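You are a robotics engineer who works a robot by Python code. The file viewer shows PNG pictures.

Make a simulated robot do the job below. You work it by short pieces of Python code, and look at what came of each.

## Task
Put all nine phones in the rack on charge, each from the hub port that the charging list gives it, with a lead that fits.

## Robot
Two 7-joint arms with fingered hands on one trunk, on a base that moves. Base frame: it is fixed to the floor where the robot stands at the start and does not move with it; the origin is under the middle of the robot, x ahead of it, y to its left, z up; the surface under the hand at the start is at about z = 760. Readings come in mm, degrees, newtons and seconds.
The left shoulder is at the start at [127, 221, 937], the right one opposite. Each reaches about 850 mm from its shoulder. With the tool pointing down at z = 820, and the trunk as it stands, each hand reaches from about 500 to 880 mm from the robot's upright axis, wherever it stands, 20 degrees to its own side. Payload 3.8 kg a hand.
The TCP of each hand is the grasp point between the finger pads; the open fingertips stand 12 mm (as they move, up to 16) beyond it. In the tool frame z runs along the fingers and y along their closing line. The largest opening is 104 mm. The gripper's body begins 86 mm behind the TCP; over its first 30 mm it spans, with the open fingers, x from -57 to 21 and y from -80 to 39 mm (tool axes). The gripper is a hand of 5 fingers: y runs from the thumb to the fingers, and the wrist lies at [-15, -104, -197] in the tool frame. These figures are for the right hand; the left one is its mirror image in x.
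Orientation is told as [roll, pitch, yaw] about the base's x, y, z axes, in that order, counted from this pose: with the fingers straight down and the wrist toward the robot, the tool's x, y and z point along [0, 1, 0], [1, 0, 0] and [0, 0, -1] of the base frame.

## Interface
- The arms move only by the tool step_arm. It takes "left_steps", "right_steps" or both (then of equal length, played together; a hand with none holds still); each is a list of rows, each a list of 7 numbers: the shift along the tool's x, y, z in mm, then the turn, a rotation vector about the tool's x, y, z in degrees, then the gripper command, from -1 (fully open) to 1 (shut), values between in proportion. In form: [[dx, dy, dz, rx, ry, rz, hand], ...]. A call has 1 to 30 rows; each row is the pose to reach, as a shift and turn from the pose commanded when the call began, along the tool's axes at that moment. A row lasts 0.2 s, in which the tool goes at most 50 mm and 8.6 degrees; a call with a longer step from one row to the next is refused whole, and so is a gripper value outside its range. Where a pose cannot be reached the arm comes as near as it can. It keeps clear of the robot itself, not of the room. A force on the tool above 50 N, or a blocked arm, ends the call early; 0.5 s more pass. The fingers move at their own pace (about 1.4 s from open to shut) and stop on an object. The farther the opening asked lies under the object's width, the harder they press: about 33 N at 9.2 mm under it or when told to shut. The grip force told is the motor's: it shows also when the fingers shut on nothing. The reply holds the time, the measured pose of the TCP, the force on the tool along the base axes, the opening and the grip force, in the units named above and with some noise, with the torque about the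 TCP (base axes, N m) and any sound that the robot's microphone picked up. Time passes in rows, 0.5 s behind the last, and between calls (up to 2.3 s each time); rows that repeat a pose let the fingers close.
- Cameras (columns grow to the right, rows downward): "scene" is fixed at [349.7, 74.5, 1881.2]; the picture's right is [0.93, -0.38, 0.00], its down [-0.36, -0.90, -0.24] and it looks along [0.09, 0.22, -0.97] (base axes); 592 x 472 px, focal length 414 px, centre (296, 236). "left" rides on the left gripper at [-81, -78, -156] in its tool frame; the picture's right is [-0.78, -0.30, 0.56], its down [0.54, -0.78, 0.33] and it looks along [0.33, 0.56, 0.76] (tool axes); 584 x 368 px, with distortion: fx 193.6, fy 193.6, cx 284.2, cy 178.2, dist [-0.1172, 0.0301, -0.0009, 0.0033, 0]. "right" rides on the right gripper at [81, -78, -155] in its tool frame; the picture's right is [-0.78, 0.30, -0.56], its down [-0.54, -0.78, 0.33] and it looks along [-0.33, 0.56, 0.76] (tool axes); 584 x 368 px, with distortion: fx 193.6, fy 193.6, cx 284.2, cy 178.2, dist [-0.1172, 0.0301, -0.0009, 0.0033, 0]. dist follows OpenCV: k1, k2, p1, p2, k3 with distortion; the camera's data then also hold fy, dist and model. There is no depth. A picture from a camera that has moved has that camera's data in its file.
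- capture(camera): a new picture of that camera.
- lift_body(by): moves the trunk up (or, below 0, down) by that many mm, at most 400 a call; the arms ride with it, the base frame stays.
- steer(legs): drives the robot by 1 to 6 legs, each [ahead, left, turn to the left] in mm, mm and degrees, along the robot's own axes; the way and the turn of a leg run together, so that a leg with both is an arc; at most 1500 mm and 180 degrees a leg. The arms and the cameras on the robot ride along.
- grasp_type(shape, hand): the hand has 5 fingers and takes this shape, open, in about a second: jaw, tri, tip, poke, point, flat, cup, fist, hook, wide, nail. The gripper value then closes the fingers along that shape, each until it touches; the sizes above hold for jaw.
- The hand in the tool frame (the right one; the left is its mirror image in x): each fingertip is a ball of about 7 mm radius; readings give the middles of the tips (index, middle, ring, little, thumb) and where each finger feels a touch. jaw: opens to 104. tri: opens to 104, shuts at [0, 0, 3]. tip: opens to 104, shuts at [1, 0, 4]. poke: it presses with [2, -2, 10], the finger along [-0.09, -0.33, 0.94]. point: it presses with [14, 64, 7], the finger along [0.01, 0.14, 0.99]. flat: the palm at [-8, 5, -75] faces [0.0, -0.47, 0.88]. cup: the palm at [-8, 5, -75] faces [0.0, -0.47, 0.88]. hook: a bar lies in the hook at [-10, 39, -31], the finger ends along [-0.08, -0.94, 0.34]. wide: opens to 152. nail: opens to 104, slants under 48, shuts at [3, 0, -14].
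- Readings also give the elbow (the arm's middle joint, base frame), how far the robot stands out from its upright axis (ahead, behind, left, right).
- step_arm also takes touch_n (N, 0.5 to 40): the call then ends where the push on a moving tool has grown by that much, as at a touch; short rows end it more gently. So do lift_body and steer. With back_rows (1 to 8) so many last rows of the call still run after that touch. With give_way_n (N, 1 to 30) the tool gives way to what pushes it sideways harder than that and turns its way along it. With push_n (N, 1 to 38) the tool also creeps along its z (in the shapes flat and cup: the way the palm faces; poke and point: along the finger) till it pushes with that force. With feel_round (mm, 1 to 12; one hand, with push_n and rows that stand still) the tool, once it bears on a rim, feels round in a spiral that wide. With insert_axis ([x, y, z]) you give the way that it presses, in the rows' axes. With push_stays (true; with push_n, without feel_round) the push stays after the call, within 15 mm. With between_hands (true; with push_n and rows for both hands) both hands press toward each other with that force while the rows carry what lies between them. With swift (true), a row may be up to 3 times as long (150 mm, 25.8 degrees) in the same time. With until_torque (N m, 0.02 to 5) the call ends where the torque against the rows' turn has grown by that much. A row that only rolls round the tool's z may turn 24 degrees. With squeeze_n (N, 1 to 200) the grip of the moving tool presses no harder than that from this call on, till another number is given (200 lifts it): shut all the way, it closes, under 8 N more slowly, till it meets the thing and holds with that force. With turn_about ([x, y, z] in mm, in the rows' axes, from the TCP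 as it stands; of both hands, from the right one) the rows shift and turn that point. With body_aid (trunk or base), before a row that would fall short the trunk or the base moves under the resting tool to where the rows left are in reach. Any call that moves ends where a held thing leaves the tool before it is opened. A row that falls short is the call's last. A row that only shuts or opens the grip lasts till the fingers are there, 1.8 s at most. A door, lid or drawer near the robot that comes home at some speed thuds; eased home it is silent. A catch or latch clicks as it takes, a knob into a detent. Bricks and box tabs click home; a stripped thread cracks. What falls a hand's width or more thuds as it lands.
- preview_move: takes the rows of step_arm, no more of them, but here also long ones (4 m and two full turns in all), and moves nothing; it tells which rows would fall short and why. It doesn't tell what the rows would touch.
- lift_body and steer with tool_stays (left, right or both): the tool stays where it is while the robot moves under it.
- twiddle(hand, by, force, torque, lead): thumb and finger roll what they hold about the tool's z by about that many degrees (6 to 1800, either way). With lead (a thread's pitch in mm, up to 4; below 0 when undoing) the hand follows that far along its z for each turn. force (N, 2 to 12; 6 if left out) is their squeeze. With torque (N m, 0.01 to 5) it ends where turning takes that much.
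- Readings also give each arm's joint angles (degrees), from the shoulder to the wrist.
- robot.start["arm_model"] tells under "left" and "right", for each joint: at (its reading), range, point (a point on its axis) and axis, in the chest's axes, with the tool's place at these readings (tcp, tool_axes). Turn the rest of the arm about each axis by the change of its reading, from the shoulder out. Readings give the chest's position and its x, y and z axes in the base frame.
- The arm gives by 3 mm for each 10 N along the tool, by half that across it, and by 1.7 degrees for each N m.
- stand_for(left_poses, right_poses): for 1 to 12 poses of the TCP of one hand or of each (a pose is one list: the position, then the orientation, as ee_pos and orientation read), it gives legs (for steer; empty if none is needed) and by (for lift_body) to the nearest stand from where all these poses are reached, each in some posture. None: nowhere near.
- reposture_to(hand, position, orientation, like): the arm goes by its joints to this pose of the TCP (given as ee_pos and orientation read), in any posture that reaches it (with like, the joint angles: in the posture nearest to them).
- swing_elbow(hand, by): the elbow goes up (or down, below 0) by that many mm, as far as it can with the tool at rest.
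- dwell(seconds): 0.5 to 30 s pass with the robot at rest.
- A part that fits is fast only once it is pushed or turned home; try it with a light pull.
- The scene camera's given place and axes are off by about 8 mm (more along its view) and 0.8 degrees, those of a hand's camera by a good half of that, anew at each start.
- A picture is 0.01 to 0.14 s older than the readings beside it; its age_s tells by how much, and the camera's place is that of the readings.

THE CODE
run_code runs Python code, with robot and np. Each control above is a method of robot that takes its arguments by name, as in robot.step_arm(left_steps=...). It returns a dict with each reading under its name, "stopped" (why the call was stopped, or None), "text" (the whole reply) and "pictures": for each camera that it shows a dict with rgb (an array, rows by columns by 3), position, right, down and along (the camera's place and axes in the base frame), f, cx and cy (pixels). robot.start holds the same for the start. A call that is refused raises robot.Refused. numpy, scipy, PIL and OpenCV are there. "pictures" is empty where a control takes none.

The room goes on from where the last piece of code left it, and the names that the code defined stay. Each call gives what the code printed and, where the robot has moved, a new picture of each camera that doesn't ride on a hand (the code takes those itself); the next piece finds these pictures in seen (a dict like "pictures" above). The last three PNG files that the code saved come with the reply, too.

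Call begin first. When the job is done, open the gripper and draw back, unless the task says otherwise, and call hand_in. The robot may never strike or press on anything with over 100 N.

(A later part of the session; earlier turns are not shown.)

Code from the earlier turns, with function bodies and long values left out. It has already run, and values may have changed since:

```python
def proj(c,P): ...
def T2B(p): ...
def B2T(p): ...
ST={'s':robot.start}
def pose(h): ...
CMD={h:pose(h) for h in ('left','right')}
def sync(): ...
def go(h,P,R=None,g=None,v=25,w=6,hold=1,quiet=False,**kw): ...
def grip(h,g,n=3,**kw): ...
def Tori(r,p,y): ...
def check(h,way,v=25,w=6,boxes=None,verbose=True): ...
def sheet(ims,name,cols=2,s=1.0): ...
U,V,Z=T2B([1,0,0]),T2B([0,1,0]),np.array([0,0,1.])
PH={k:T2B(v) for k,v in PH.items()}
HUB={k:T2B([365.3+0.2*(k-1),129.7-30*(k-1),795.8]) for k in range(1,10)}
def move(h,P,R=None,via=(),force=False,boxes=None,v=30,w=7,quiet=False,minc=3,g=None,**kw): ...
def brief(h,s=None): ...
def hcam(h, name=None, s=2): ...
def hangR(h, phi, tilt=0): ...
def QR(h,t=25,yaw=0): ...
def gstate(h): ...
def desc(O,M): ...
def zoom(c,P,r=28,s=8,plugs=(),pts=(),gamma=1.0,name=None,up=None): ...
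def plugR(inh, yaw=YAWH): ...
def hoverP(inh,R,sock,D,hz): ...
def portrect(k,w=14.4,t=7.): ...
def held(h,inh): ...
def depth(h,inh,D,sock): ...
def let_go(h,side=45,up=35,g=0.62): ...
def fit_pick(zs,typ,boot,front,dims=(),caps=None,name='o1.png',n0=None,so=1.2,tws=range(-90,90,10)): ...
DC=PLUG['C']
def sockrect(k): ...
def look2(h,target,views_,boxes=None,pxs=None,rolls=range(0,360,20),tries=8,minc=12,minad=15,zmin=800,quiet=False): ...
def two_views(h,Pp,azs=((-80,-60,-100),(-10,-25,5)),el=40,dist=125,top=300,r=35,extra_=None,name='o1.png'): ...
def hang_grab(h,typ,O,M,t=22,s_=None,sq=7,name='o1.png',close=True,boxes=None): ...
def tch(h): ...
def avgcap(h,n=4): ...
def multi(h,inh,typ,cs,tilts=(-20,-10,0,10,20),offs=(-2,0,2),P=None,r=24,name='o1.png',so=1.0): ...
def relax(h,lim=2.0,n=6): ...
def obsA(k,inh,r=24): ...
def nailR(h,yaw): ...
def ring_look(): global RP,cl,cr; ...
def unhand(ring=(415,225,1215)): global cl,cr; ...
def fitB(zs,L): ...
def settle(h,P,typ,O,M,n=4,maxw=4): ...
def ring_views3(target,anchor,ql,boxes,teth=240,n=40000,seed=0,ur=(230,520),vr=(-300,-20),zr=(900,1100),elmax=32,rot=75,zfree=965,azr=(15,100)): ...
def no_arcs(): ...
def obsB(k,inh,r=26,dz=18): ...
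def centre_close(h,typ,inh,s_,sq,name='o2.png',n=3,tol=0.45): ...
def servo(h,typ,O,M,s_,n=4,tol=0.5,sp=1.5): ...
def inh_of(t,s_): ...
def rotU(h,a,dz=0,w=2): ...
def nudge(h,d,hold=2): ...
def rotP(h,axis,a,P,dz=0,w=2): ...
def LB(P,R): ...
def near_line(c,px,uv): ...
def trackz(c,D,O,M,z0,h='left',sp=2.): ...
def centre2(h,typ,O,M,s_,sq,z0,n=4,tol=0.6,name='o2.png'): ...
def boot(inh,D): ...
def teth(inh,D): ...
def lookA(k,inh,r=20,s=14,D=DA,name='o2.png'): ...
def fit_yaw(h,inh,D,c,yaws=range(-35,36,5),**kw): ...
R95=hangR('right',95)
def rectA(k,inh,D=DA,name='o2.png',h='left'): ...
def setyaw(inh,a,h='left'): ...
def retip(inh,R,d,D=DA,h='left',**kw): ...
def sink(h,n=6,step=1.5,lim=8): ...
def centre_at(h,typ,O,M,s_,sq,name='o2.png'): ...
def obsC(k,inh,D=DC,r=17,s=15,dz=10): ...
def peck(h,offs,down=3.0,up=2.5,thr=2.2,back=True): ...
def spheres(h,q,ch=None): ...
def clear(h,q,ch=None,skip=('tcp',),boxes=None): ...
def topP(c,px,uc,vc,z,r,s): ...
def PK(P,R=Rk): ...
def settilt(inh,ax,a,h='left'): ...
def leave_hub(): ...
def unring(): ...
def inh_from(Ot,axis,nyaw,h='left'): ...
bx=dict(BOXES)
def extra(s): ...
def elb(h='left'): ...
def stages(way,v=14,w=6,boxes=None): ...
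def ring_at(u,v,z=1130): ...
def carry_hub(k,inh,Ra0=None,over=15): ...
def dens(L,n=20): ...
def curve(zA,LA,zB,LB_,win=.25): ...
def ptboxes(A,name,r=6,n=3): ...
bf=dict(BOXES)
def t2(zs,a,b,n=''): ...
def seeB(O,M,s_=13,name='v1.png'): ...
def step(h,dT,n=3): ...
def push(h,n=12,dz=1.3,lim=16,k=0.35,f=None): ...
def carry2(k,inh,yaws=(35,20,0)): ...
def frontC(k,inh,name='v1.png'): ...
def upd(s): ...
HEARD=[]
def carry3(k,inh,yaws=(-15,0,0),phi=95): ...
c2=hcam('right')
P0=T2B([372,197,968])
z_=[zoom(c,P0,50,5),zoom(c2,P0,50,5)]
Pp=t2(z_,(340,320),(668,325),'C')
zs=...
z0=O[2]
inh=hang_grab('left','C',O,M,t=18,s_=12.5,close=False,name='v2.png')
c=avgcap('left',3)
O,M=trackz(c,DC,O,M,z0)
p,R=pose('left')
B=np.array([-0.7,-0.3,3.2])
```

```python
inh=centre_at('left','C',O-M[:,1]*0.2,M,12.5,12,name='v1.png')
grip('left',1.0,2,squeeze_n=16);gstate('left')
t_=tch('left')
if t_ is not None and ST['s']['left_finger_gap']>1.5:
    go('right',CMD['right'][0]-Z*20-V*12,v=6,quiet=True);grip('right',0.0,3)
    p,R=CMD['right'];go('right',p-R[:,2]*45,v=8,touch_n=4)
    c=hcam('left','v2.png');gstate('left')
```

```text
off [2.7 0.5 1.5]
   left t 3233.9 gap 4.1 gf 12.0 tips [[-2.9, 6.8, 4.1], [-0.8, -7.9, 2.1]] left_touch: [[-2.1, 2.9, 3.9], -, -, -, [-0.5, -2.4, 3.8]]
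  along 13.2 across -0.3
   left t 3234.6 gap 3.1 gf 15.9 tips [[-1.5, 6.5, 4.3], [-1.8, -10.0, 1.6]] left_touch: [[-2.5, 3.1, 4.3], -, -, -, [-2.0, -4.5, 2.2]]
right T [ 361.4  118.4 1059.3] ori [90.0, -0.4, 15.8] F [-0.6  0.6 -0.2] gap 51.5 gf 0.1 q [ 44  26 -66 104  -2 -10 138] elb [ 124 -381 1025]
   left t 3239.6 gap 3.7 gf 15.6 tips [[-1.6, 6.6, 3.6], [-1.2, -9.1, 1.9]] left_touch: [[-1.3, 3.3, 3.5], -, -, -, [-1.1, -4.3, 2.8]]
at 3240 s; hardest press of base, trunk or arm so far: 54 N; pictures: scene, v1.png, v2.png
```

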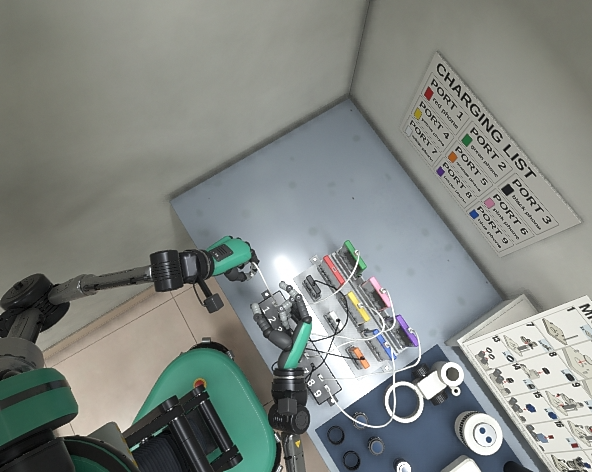

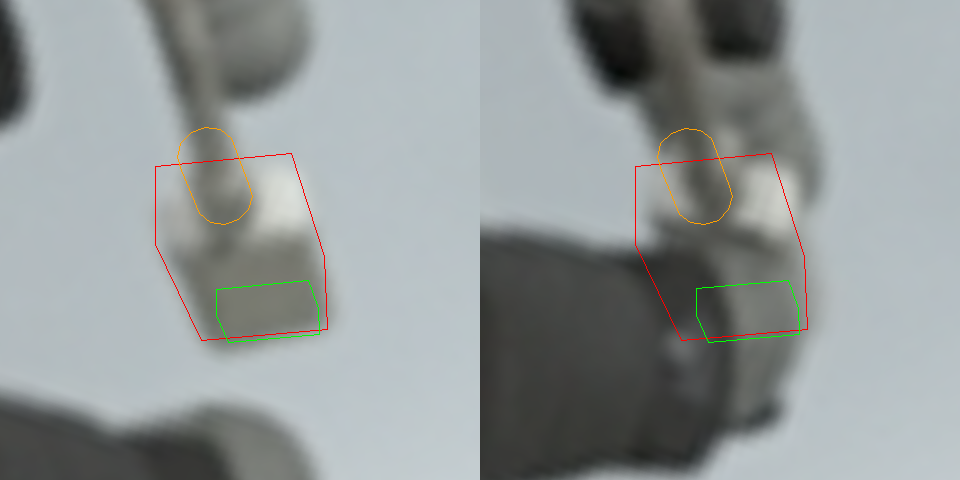

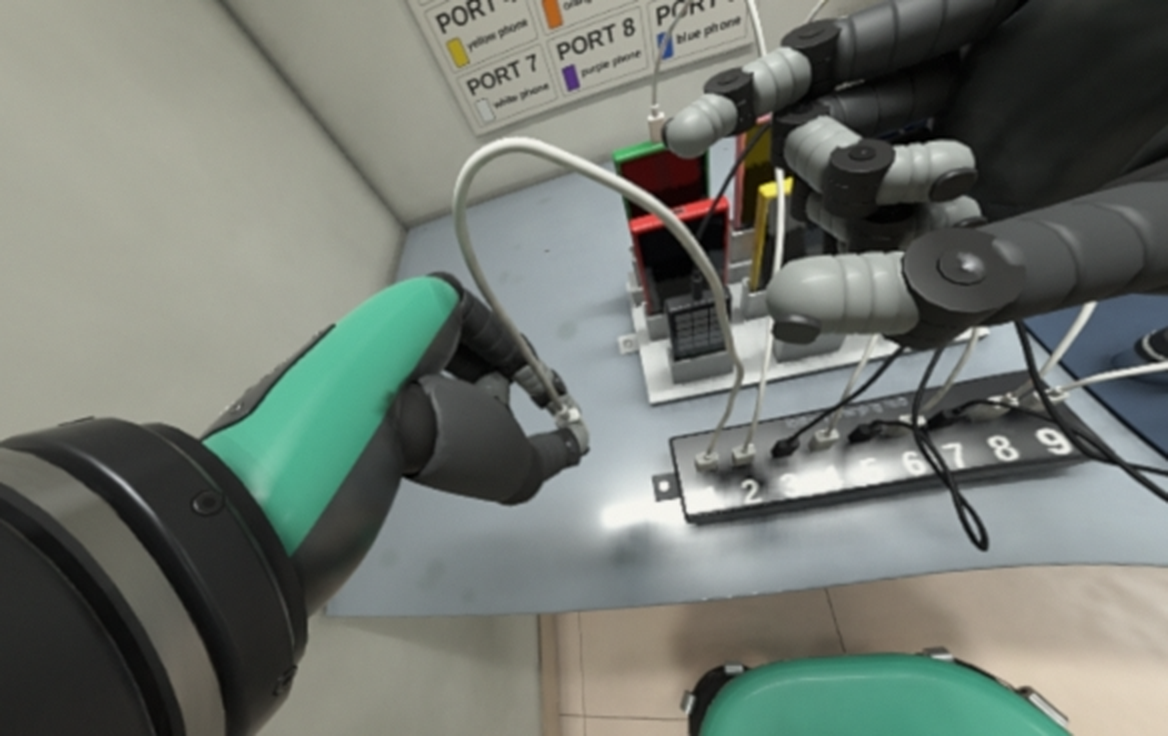

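```python
bg={k:b for k,b in bf.items() if not k.startswith(('arc2','a2_'))}
a2=[[577,110,985],[574,104,1025],[550,80,1060],[500,58,1040],[440,55,960],[395,72,885],[366,100,830]]
bg.update(ptboxes(a2,'a2_',r=7))
move('right',T2B([390,-60,1170]),hangR('right',75),via=[(T2B([358,70,1095]),R95)],boxes=bg,v=12)
inhC=setyaw(inh,-9);RC=plugR(inhC)
Ph=hoverP(inhC,RC,PH['red'],DC,14)
via=[(T2B([430,200,985]),RC),(Ph+V*55+Z*12,RC)]
check('left',via+[(Ph,RC)],boxes=bg);check('left',via+[(Ph,RC),(Ph-Z*21,RC)],boxes=bg)
s=move('left',Ph,RC,via=via,boxes=bg,v=8,touch_n=5);gstate('left')
c=hcam('left','v1.png')
```

```text
right T [ 389.8  -60.4 1169.1] ori [90.1, -0.5, -4.3] F [ 0.2 -0.3 -0.4] gap 51.5 gf 0.1 q [ 41  53 -49 130   2 -28 150] elb [  68 -498 1086]
  check 11 rows ikerr 0.0 margin 18 (11, 'h3-a2_2') arm 99 q [ 41.  27. -25.  91.  32. -74.  38.] | every row is in reach
  check 12 rows ikerr 0.0 margin 18 (1, 'ti-row2') arm 99 q [ 39.  26. -25.  90.  31. -71.  38.] | every row is in reach
left T [521.3 114.5 959.4] ori [-17.7, -0.1, 18.7] F [0.3 0.4 0.1] gap 2.8 gf 16.1 q [ 40  26 -24  91  31 -74  38] elb [ 117  282 1027]
   left t 3254.3 gap 2.8 gf 16.1 tips [[-2.2, 6.6, 4.6], [-0.4, -9.5, 2.7]] left_touch: [[-2.9, 3.4, 3.7], -, -, -, [-1.0, -3.7, 2.2]]
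at 3254 s; hardest press of base, trunk or arm so far: 54 N; pictures: scene, v1.png
```

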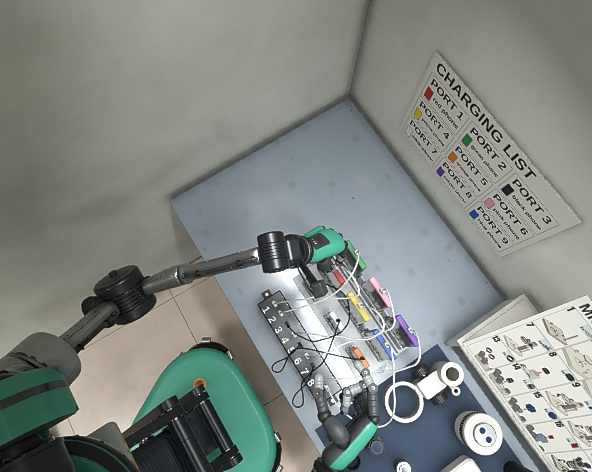

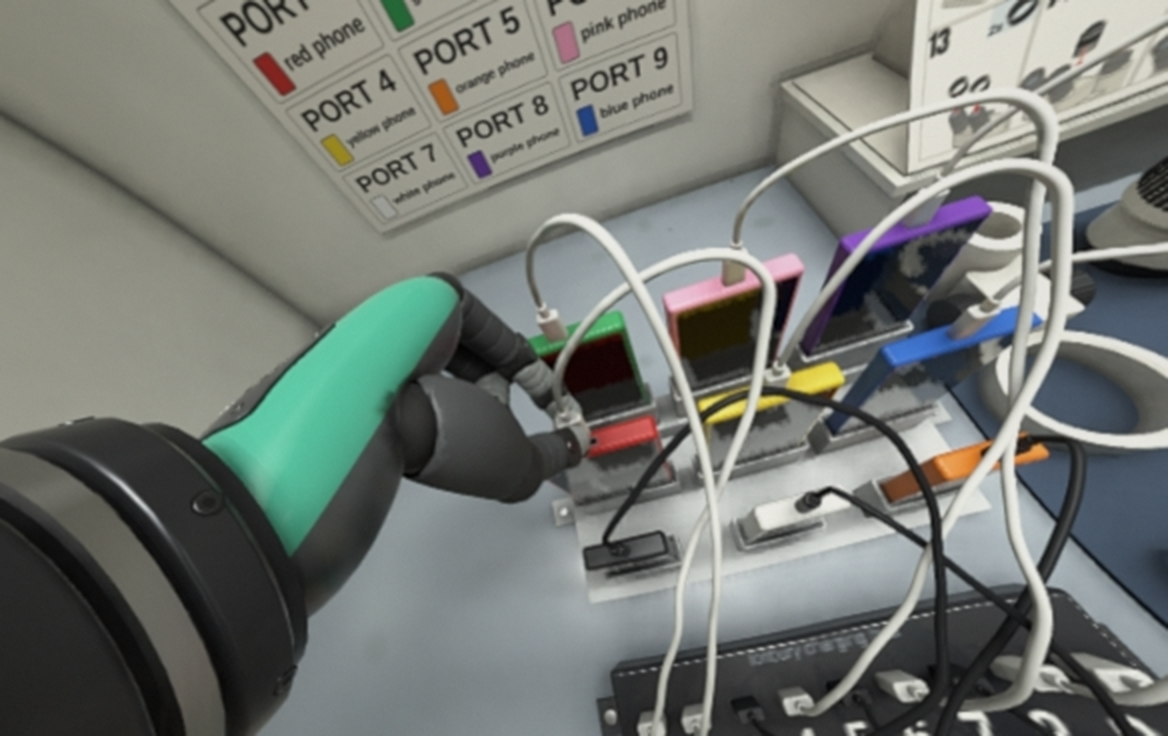

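```python
bv=dict(bx)
c2=look2('right',PH['red']+Z*18,[(a,e,d) for d in (210,240,270) for e in (33,40) for a in (75,65,85)],boxes=bv,minc=8)
if c2 is not None:
    c,c2=obsC('red',inhC)
    inh2=multi('left',inhC,'C',[c,c2],tilts=(-10,-5,0,5,10),offs=(-1.5,0,1.5),r=20,name='v1.png');print(B2T(PH['red']).round(1))
```

```text
right T [ 636.1   23.5 1091.2] ori [-19.7, -45.3, 86.9] F [-0.3 -0.1  0.7] gap 51.7 gf 0.1 q [ 87   6 -91  31  -2  35  72] elb [ 228 -281 1191]
   view (75, 40, 270, (90, 200))
  tip [ 0.2  1.5 13.8]
  q 4.61 -10 1.5 O [520.6 108.8 943.6] axis [-0.089 -0.224 -0.97 ] nyaw 6.6
  q 4.6 10 -1.5 O [521.  110.2 943.2] axis [-0.023  0.006 -1.   ] nyaw 7.7
  q 4.6 0 0 O [521.  110.2 943.4] axis [-0.022  0.009 -1.   ] nyaw 7.5
  q 4.6 5 -1.5 O [521.4 110.3 943.3] axis [-0.009  0.013 -1.   ] nyaw 6.5
  q 4.6 -5 -1.5 O [521.1 110.1 943.4] axis [-0.018  0.009 -1.   ] nyaw 7.3
[521.5 110.4 923.1]
at 3260 s; hardest press of base, trunk or arm so far: 54 N; pictures: scene, o1.png, v1.png
```

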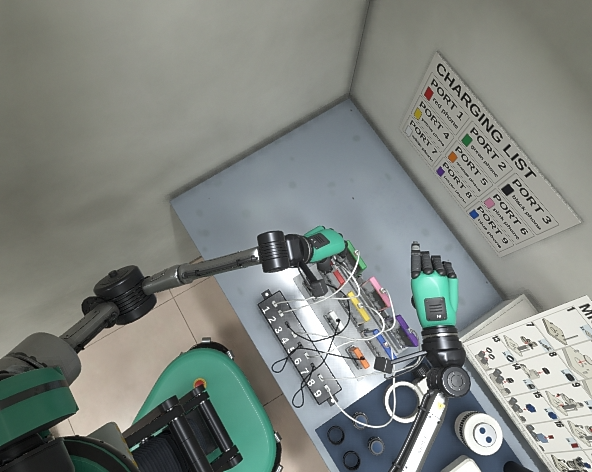

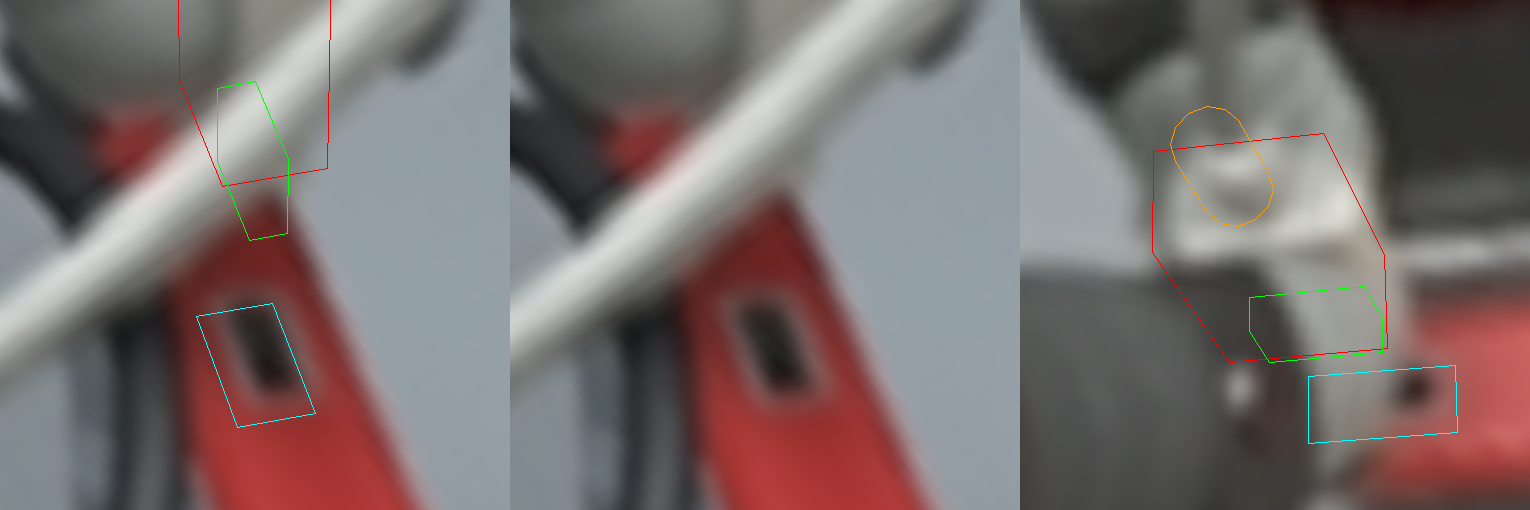

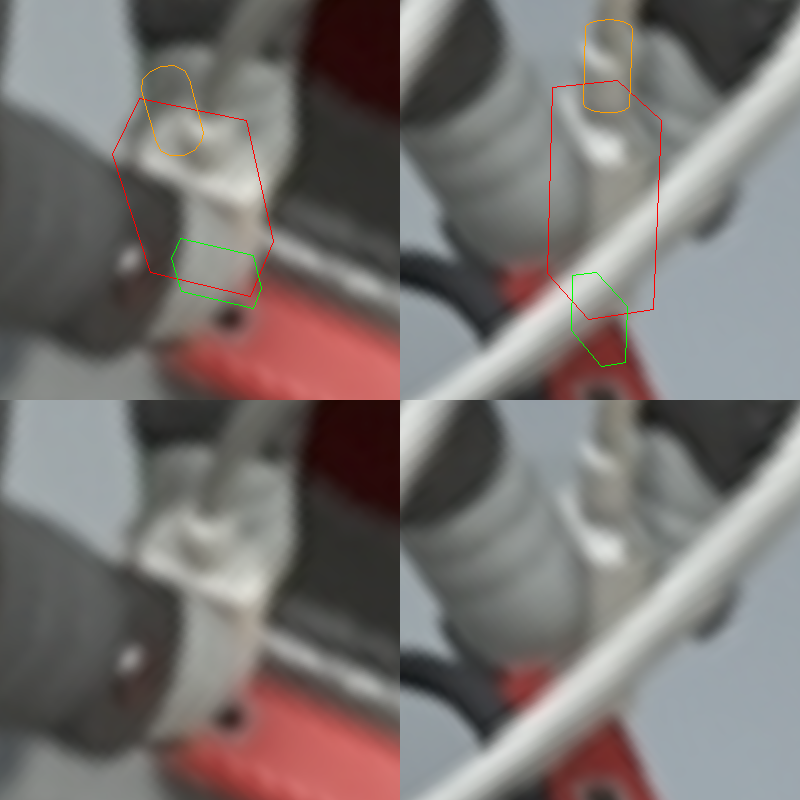

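```python
inhC=inh_from([521.0,110.2,943.3],[-0.02,0.01,-1],5.0);RC=plugR(inhC)
S=PH['red']+T2B([0.6,0.8,0])
move('left',hoverP(inhC,RC,S,DC,5),RC,boxes=bg,v=2,w=2,minc=0);upd(robot.dwell(seconds=1))
c,c2=obsC('red',inhC)
```

```text
left T [521.3 115.5 949.7] ori [-18.9, -0.8, 14.5] F [-0.4 -0.  -0.4] gap 2.8 gf 16.1 q [ 39  27 -23  89  36 -71  32] elb [ 112  286 1027]
  tip [-0.9  1.2  4.6]
at 3262 s; hardest press of base, trunk or arm so far: 54 N; pictures: scene, o1.png
```

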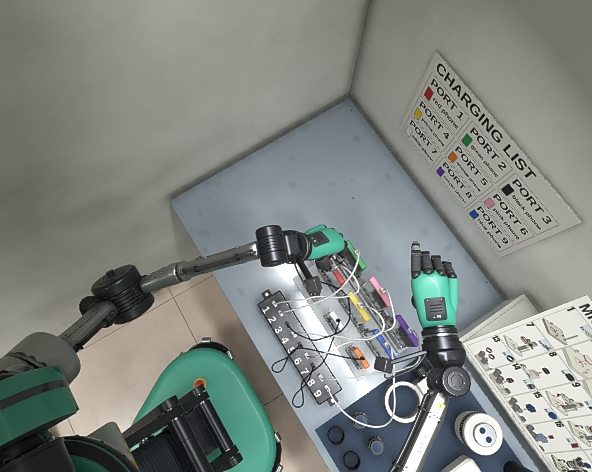

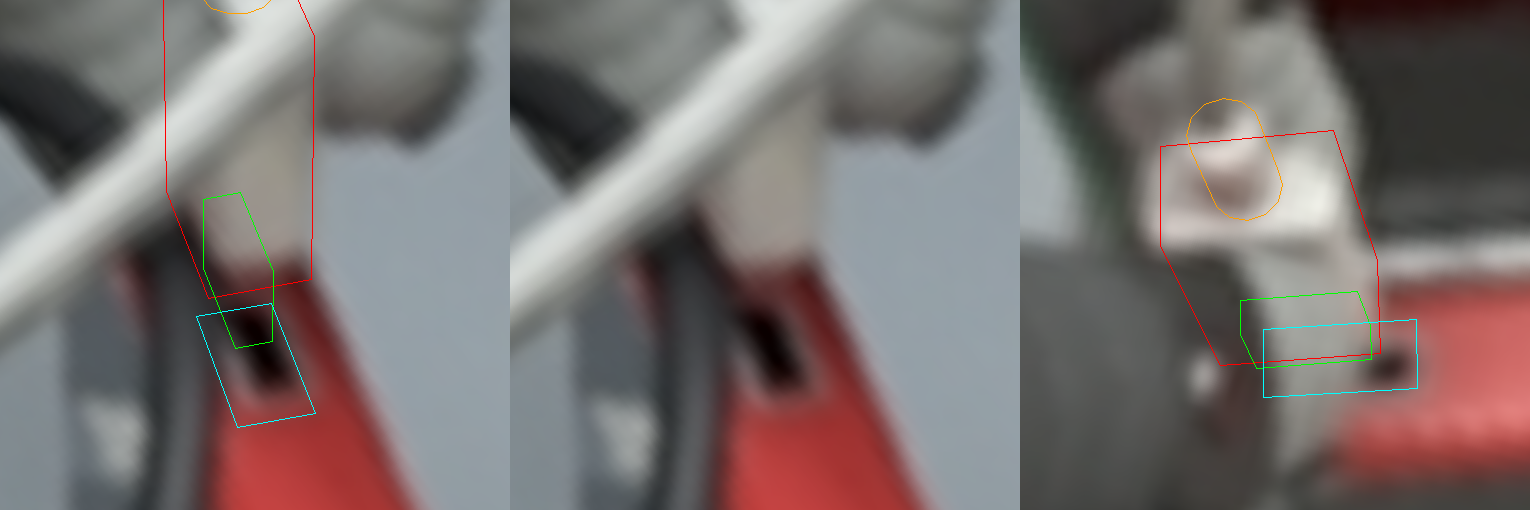

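```python
cA=c2;PRa=CMD['right']
bv=dict(bg);bv['arc2']=([430,0,960],[580,115,1075]);bv['arc1']=([430,0,900],[560,130,1050]);bv.update(ptboxes([[366,130,830],[395,110,890],[440,80,950]],'a1_',r=12))
cB=look2('right',PH['red']+Z*8,[(a,e,d) for d in (200,230,260) for e in (18,26) for a in (10,20,0,30)],boxes=bv,minc=12)
if cB is not None: frontC('red',inhC)
```

```text
right T [421.3 -52.  984.8] ori [-20.0, -48.9, -1.0] F [ 0.5  0.1 -0.7] gap 51.7 gf 0.0 q [  96   -6 -126   92   25 -115  119] elb [ 224 -227 1223]
   view (0, 18, 230, (100, 100))
  tip [-1.1  1.4  4.3]
at 3268 s; hardest press of base, trunk or arm so far: 54 N; pictures: scene, v1.png
```

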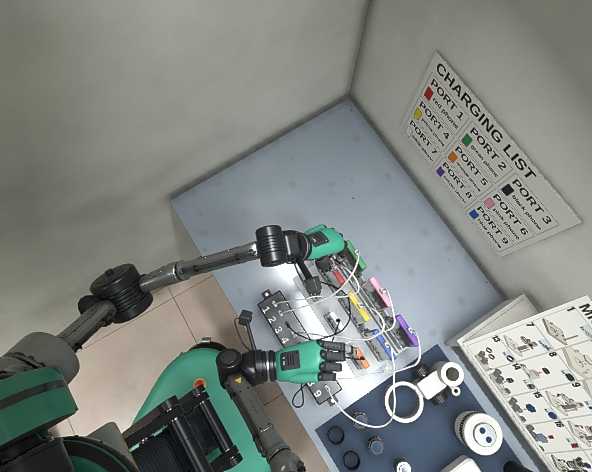

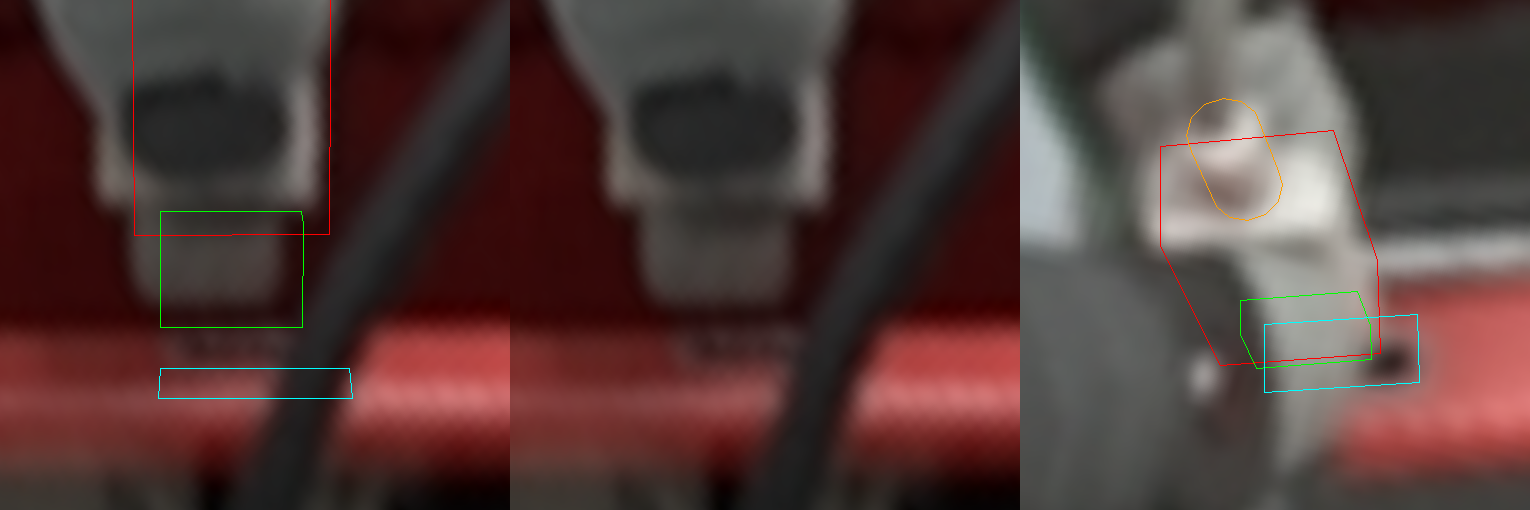

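```python
go('left',CMD['left'][0]+T2B([0.4,-2.9,-0.5]),v=1,quiet=True);upd(robot.dwell(seconds=1))
def frontR(name='v1.png'):
    cB=avgcap('right',6);c=avgcap('left',2);O,M=held('left',inhC)
    sheet([zoom(cB,PH['red']+Z*7,13,19,gamma=.55),zoom(c,O-M[:,0]*10,17,14.5,[(DC,O,M)],[sockrect('red')],gamma=.8,up=U)],name,2);print('  tip',depth('left',inhC,DC,PH['red']))
frontR()
```

```text
tip [ 0.1 -1.1  3.3]
at 3270 s; hardest press of base, trunk or arm so far: 54 N; pictures: scene, v1.png
```

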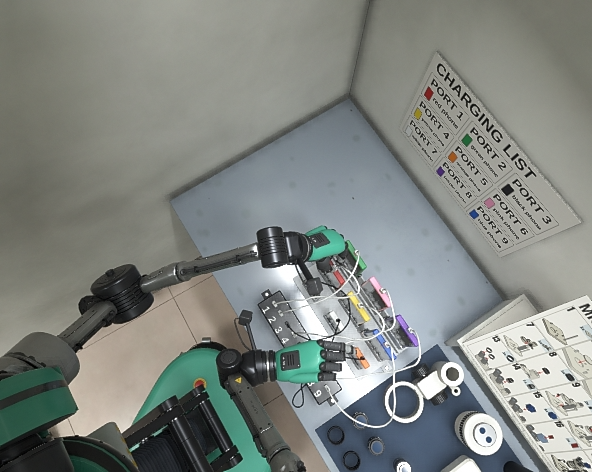

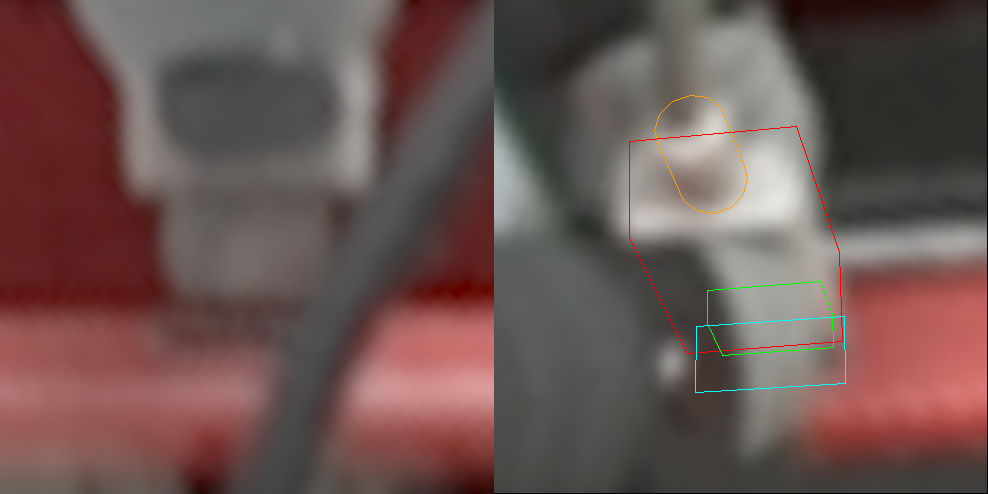

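```python
s=go('left',CMD['left'][0]-Z*8,v=0.8,touch_n=3)
step('left',[0,0,-1.2]);step('left',[0,0,-1.0])
frontR()
```

```text
>> stopped in row 9 (left hand): touch
left T [522.7 113.3 944. ] ori [-18.9, -0.8, 14.5] F [ 0.2 -0.   1.5] gap 2.8 gf 16.0 q [ 39  27 -24  89  36 -70  32] elb [ 111  287 1029]
   [ 0.   0.  -1.2] ball [522.1 112.6 940.9] F [ 0.7 -0.2  2.4] tips [-2.2  6.6  4.6] [-0.4 -9.5  2.7]
   [ 0.  0. -1.] ball [522.5 112.8 940.7] F [0.3 0.  4. ] tips [-2.2  6.6  4.6] [-1.8 -8.8  1.7]
  tip [ 0.2 -0.3 -1.5]
at 3273 s; hardest press of base, trunk or arm so far: 54 N; pictures: scene, v1.png
```

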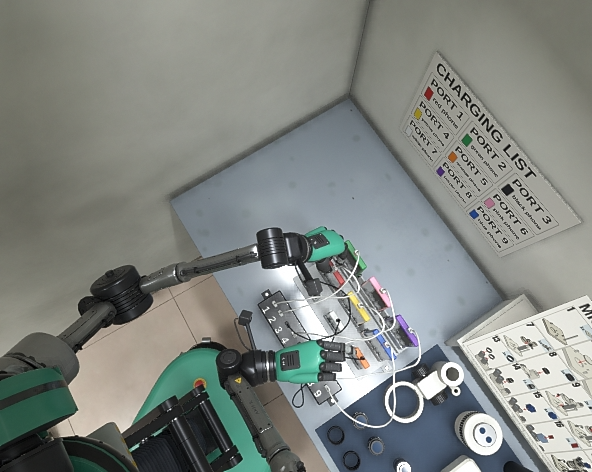

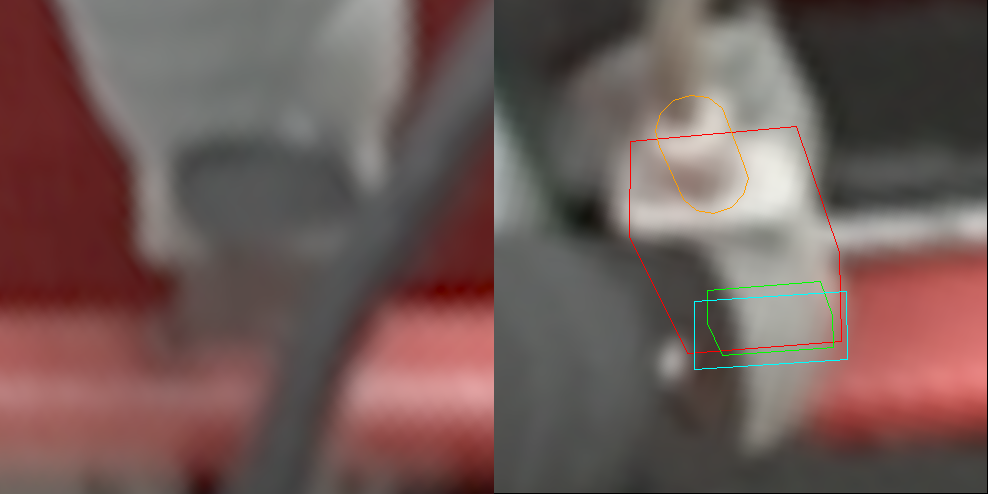

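```python
r=push('left',10,1.3,15,k=0);print(r)
if not r: s=upd(robot.dwell(seconds=1.5));print(B2T(s['left_mean force']).round(1))
frontR();print(HEARD)
```

```text
[ 0.   0.  -1.3] ball [521.2 112.7 940.7] F [0.4 0.4 4.5] tips [-2.2  6.6  4.6] [-1.8 -8.8  1.7]
   [ 0.   0.  -1.3] ball [520.8 113.2 940.5] F [0.2 0.1 5.8] tips [-2.2  6.6  4.6] [-1.8 -8.8  1.7]
   [ 0.   0.  -1.3] ball [522.6 111.1 939.6] F [-0.2  0.8  6.4] tips [-2.2  6.6  4.6] [-1.8 -8.8  1.7]
   [-0.   0.  -1.3] ball [522.6 111.9 939.4] F [0.6 0.7 7.9] tips [-2.2  6.6  4.6] [-1.8 -8.8  1.7]
   [ 0.   0.  -1.3] ball [522.4 112.5 939. ] F [0.9 0.2 8.9] tips [-2.2  6.6  4.6] [-1.8 -8.8  1.7]
   [ 0.   0.  -1.3] ball [523.3 112.1 938.5] F [ 0.1  0.  10.3] tips [-2.2  6.6  4.6] [-1.8 -8.8  1.7]
  [ heard: snap ]
  >> heard: snap
   [ 0.   0.  -1.3] ball [521.6 112.8 935.6] F [0.4 0.1 9.2] tips [-1.9  7.6  4. ] [-1.8 -8.8  1.7]
True
  tip [-0.6 -0.3 -6.6]
[(None, 'heard: snap'), (None, 'heard: snap')]
at 3278 s; hardest press of base, trunk or arm so far: 54 N; pictures: scene, v1.png
```

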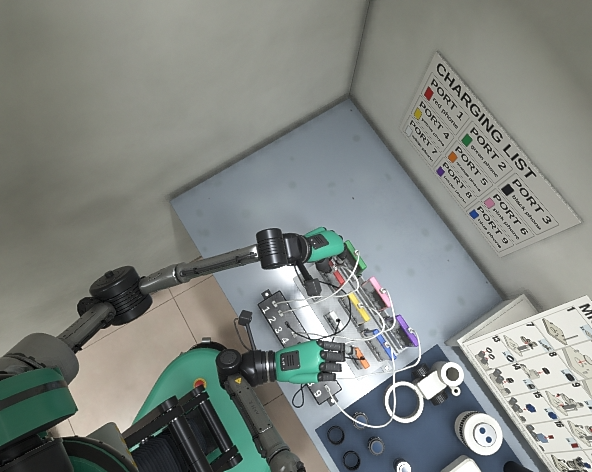

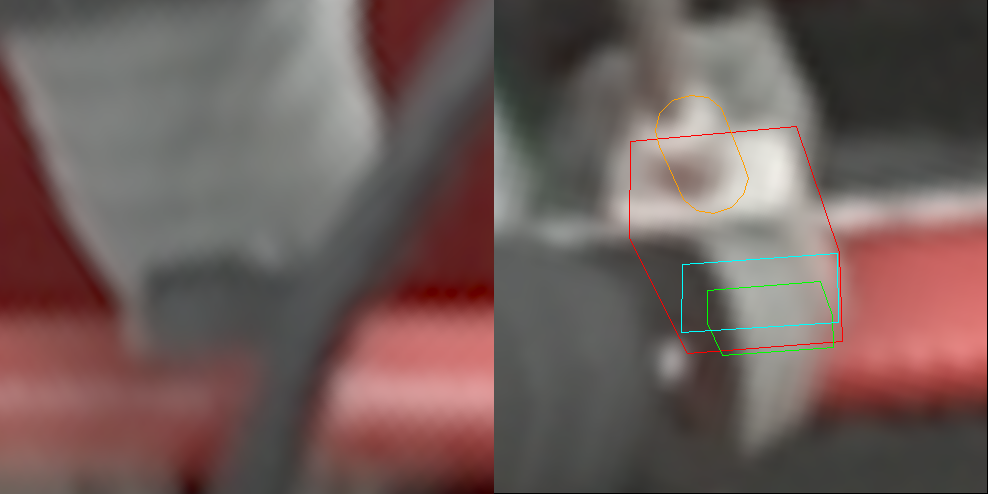

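```python
relax('left');let_go('left',side=50,up=30)
move('left',T2B([480,290,1050]),Tori(-10,-15,0),boxes=bg)
cB=avgcap('right',4);hcam('right','v2.png')
sheet([zoom(cB,PH[k]+Z*14,22,8,gamma=.8) for k in('green','red','black','pink','yellow','white')],'v1.png',3)
p,R=CMD['right'];s=move('right',p+Z*60-U*40,R,boxes=bv,v=10,touch_n=5)
s=move('right',CMD['right'][0]+Z*130,R,boxes=bv,v=15)
```

```text
relaxed F [ 0.3 -0.7  1.3]
left T [523.2 161.8 969.6] ori [-18.8, -0.7, 14.4] F [-1.1 -0.1 -0.4] gap 20.5 gf 0.1 q [ 40  31 -20  88  41 -72  28] elb [ 110  308 1039]
left T [ 481.9  289.4 1050.8] ori [-10.1, -15.1, 10.3] F [ 1.   0.3 -0.8] gap 20.5 gf 0.1 q [ 27  49  -2 103  52 -67  15] elb [  40  382 1059]
right T [ 382.   -51.2 1043.9] ori [-20.0, -48.7, -1.0] F [ 0.2 -0.2  0.3] gap 51.7 gf 0.1 q [ 115  -11 -128  104   46 -115  129] elb [ 206 -201 1312]
right T [ 379.7  -52.1 1173.9] ori [-20.0, -48.7, -1.0] F [-0.1  0.2  0.3] gap 51.7 gf 0.2 q [ 128   -2 -115  110   50 -115  115] elb [ 183 -244 1386]
at 3293 s; hardest press of base, trunk or arm so far: 54 N; pictures: scene, v2.png, v1.png
```

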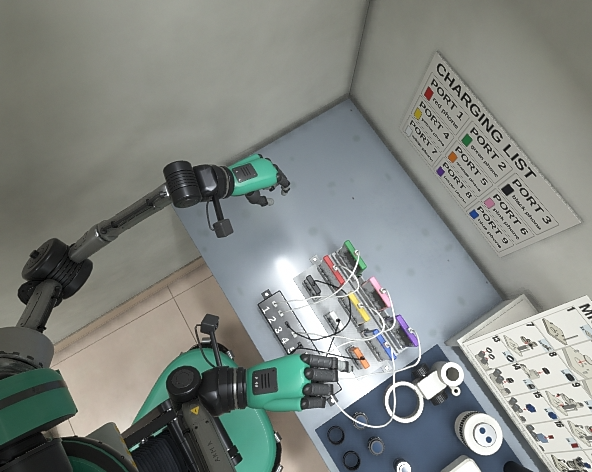

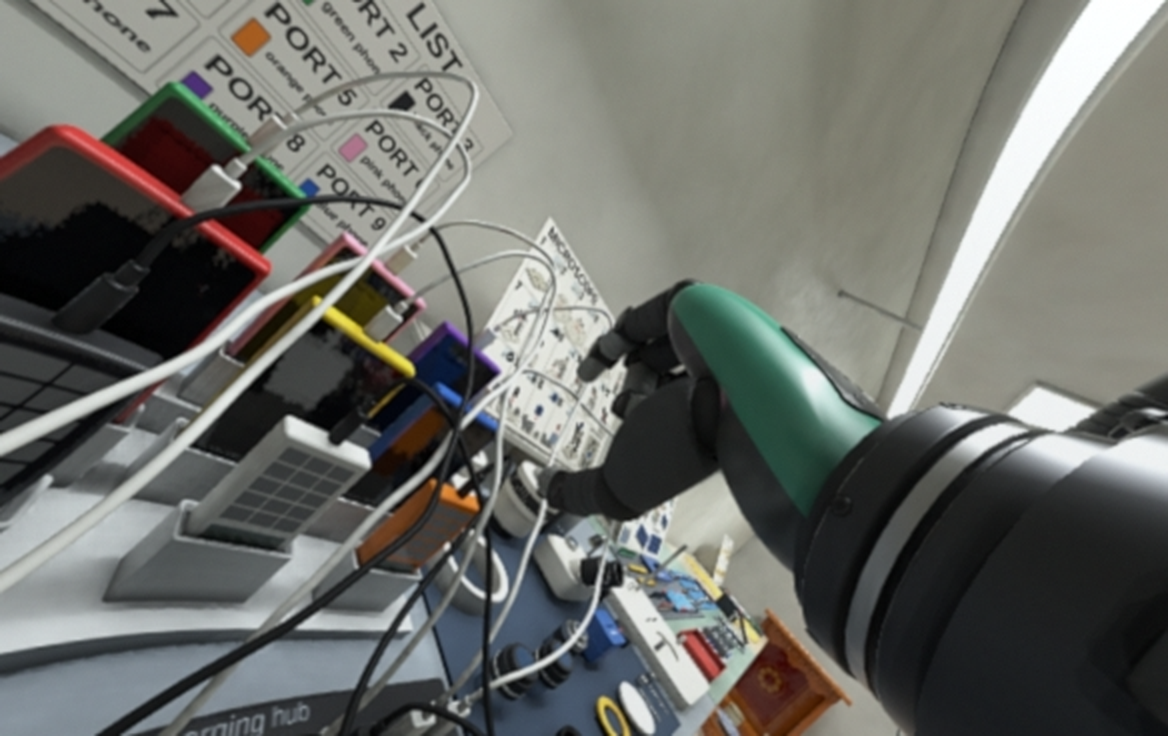

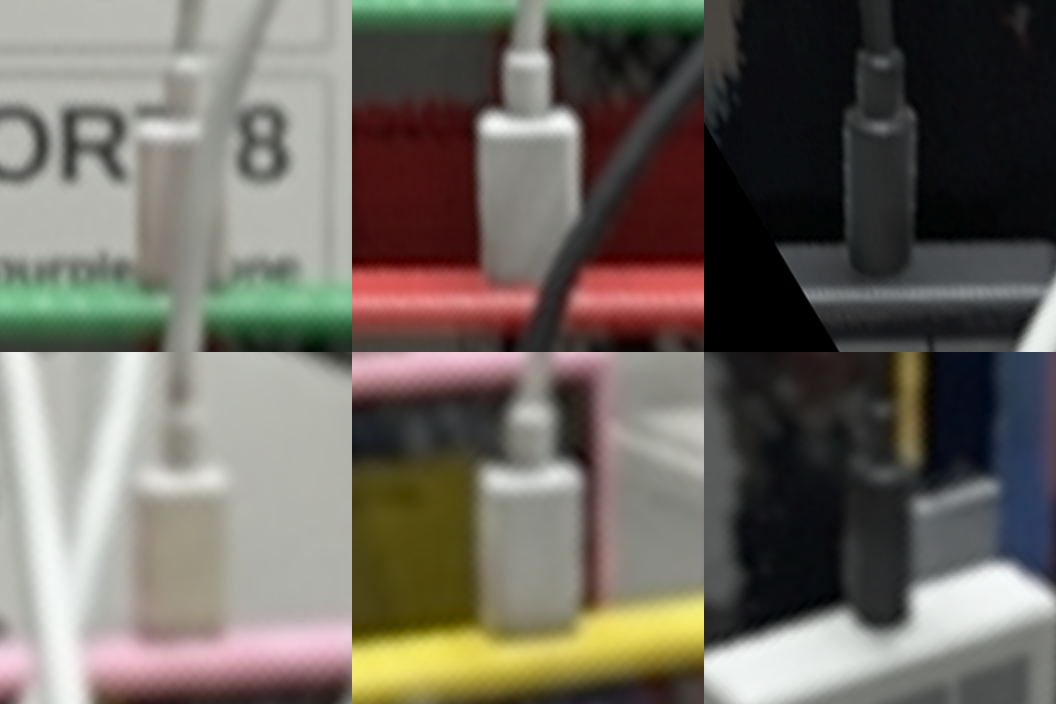

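```python
s=move('right',T2B([450,-250,1330]),hangR('right',45),via=[(T2B([420,-170,1290]),Tori(0,-60,10))],boxes=bv);print(elb('right'))
extra(upd(robot.swing_elbow(hand='right',by=-150.)));sync();brief('right')
bw=dict(bx);bw['arc1']=([355,0,830],[560,135,1055])
c1=look2('left',T2B([366,60,810]),[(a,e,d) for d in (190,230) for e in (22,30) for a in (-25,-35,-15)],boxes=bw,minc=20)
if c1 is not None:
    c1=avgcap('left',4);sheet([zoom(c1,HUB[k]+Z*14,22,7,pts=[portrect(k,15.3,8.4)],gamma=.7) for k in range(1,10)],'v1.png',5);hcam('left','v2.png')
```

```text
right T [ 451.5 -249.8 1331.1] ori [89.8, 0.2, -34.8] F [-0.4 -1.2 -0.7] gap 51.7 gf 0.0 q [ 131   77 -112  130   22  -45  172] elb [  20 -557 1277]
[  19.97249054 -556.76274087 1276.6       ]
right T [ 451.2 -249.7 1331.5] ori [89.7, 0.0, -34.6] F [ 0.4 -0.2  0. ] gap 51.7 gf 0.1 q [ 45  57 -18 130  26 -58 135] elb [  67 -518 1120]
left T [350.6 230.3 806.6] ori [-8.3, -39.2, 24.5] F [-0.2  0.   0.1] gap 20.4 gf 0.1 q [-25   4   7 111  -8  -7  22] elb [-178  186  956]
   view (-25, 22, 190, (480, 120))
at 3303 s; hardest press of base, trunk or arm so far: 54 N; pictures: scene, v1.png, v2.png
```

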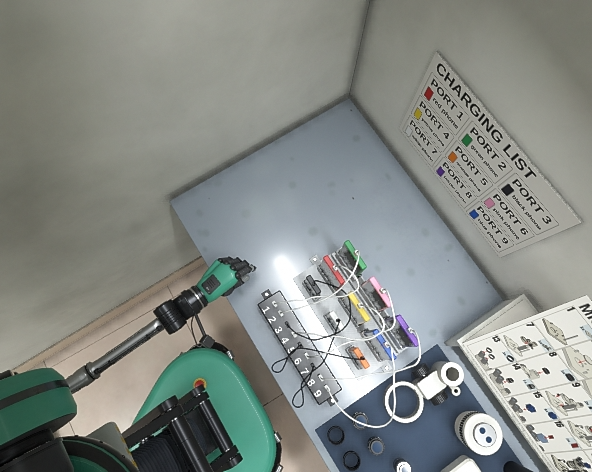

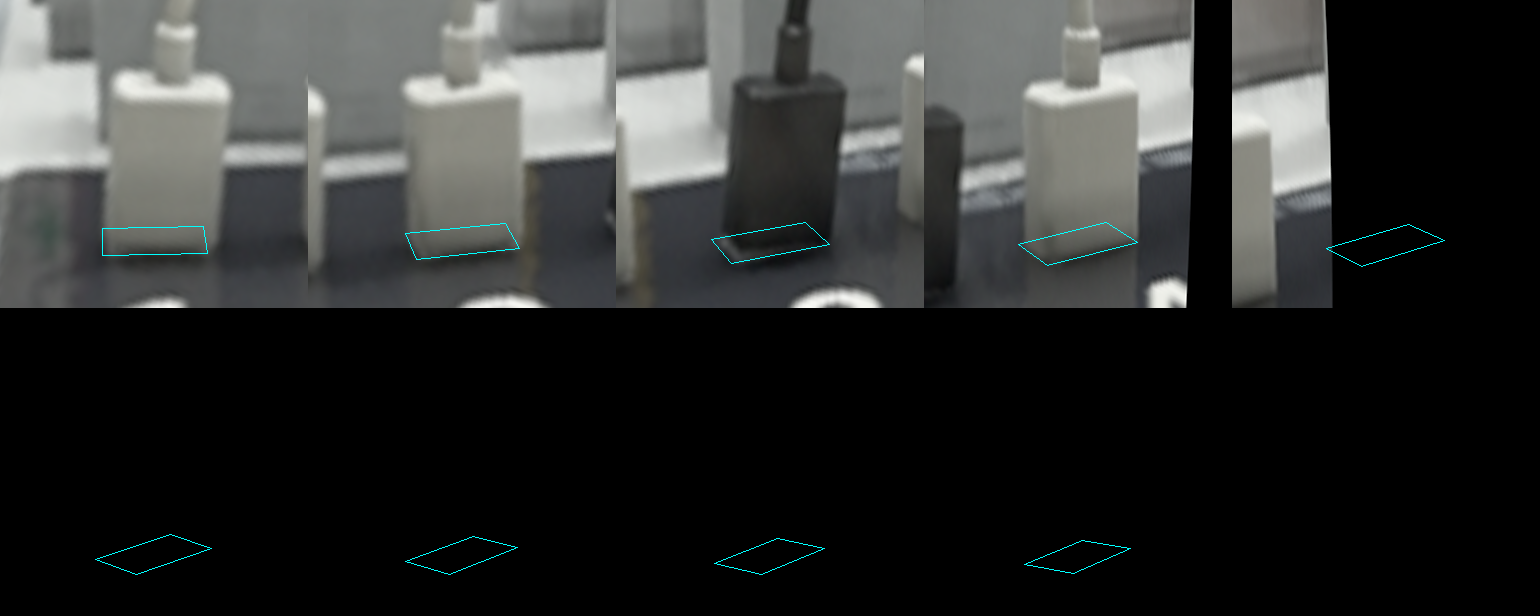

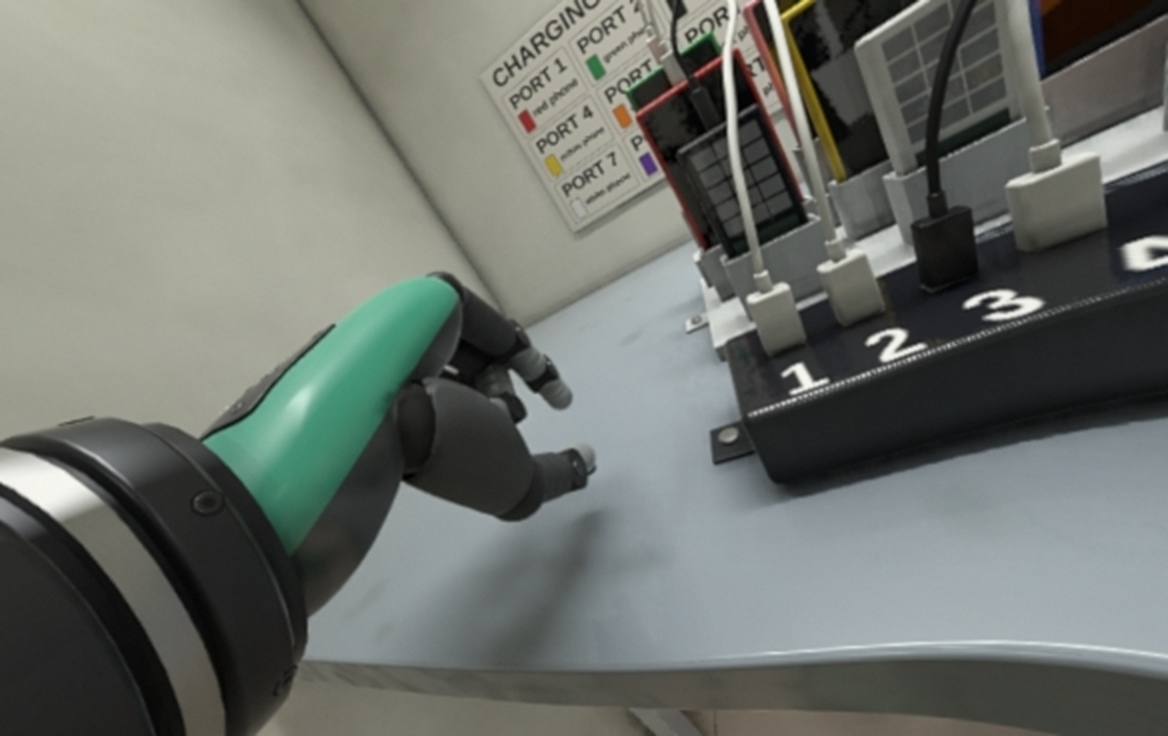

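```python
sheet([zoom(c1,HUB[k]+Z*8,16,15,gamma=.55) for k in (2,3,4)],'v3.png',3)
c3=look2('left',T2B([366,-40,810]),[(a,e,d) for d in (230,260,290) for e in (25,33) for a in (-40,-30,-50)],boxes=bw,minc=20,pxs=[(420,200),(390,160),(450,270),(480,200)])
if c3 is not None:
    c3=avgcap('left',4);sheet([zoom(c3,HUB[k]+Z*14,22,7,pts=[portrect(k,15.3,8.4)],gamma=.6) for k in range(1,10)],'v1.png',5);hcam('left','v2.png')
```

```text
left T [306.  144.7 823.6] ori [-36.9, -33.8, 45.4] F [ 0.5 -0.4 -0.4] gap 20.4 gf 0.1 q [-35  -8   2 117  -2   0  28] elb [-221  125  984]
   view (-30, 25, 260, (480, 200))
at 3304 s; hardest press of base, trunk or arm so far: 54 N; pictures: scene, v3.png, v1.png, v2.png
```

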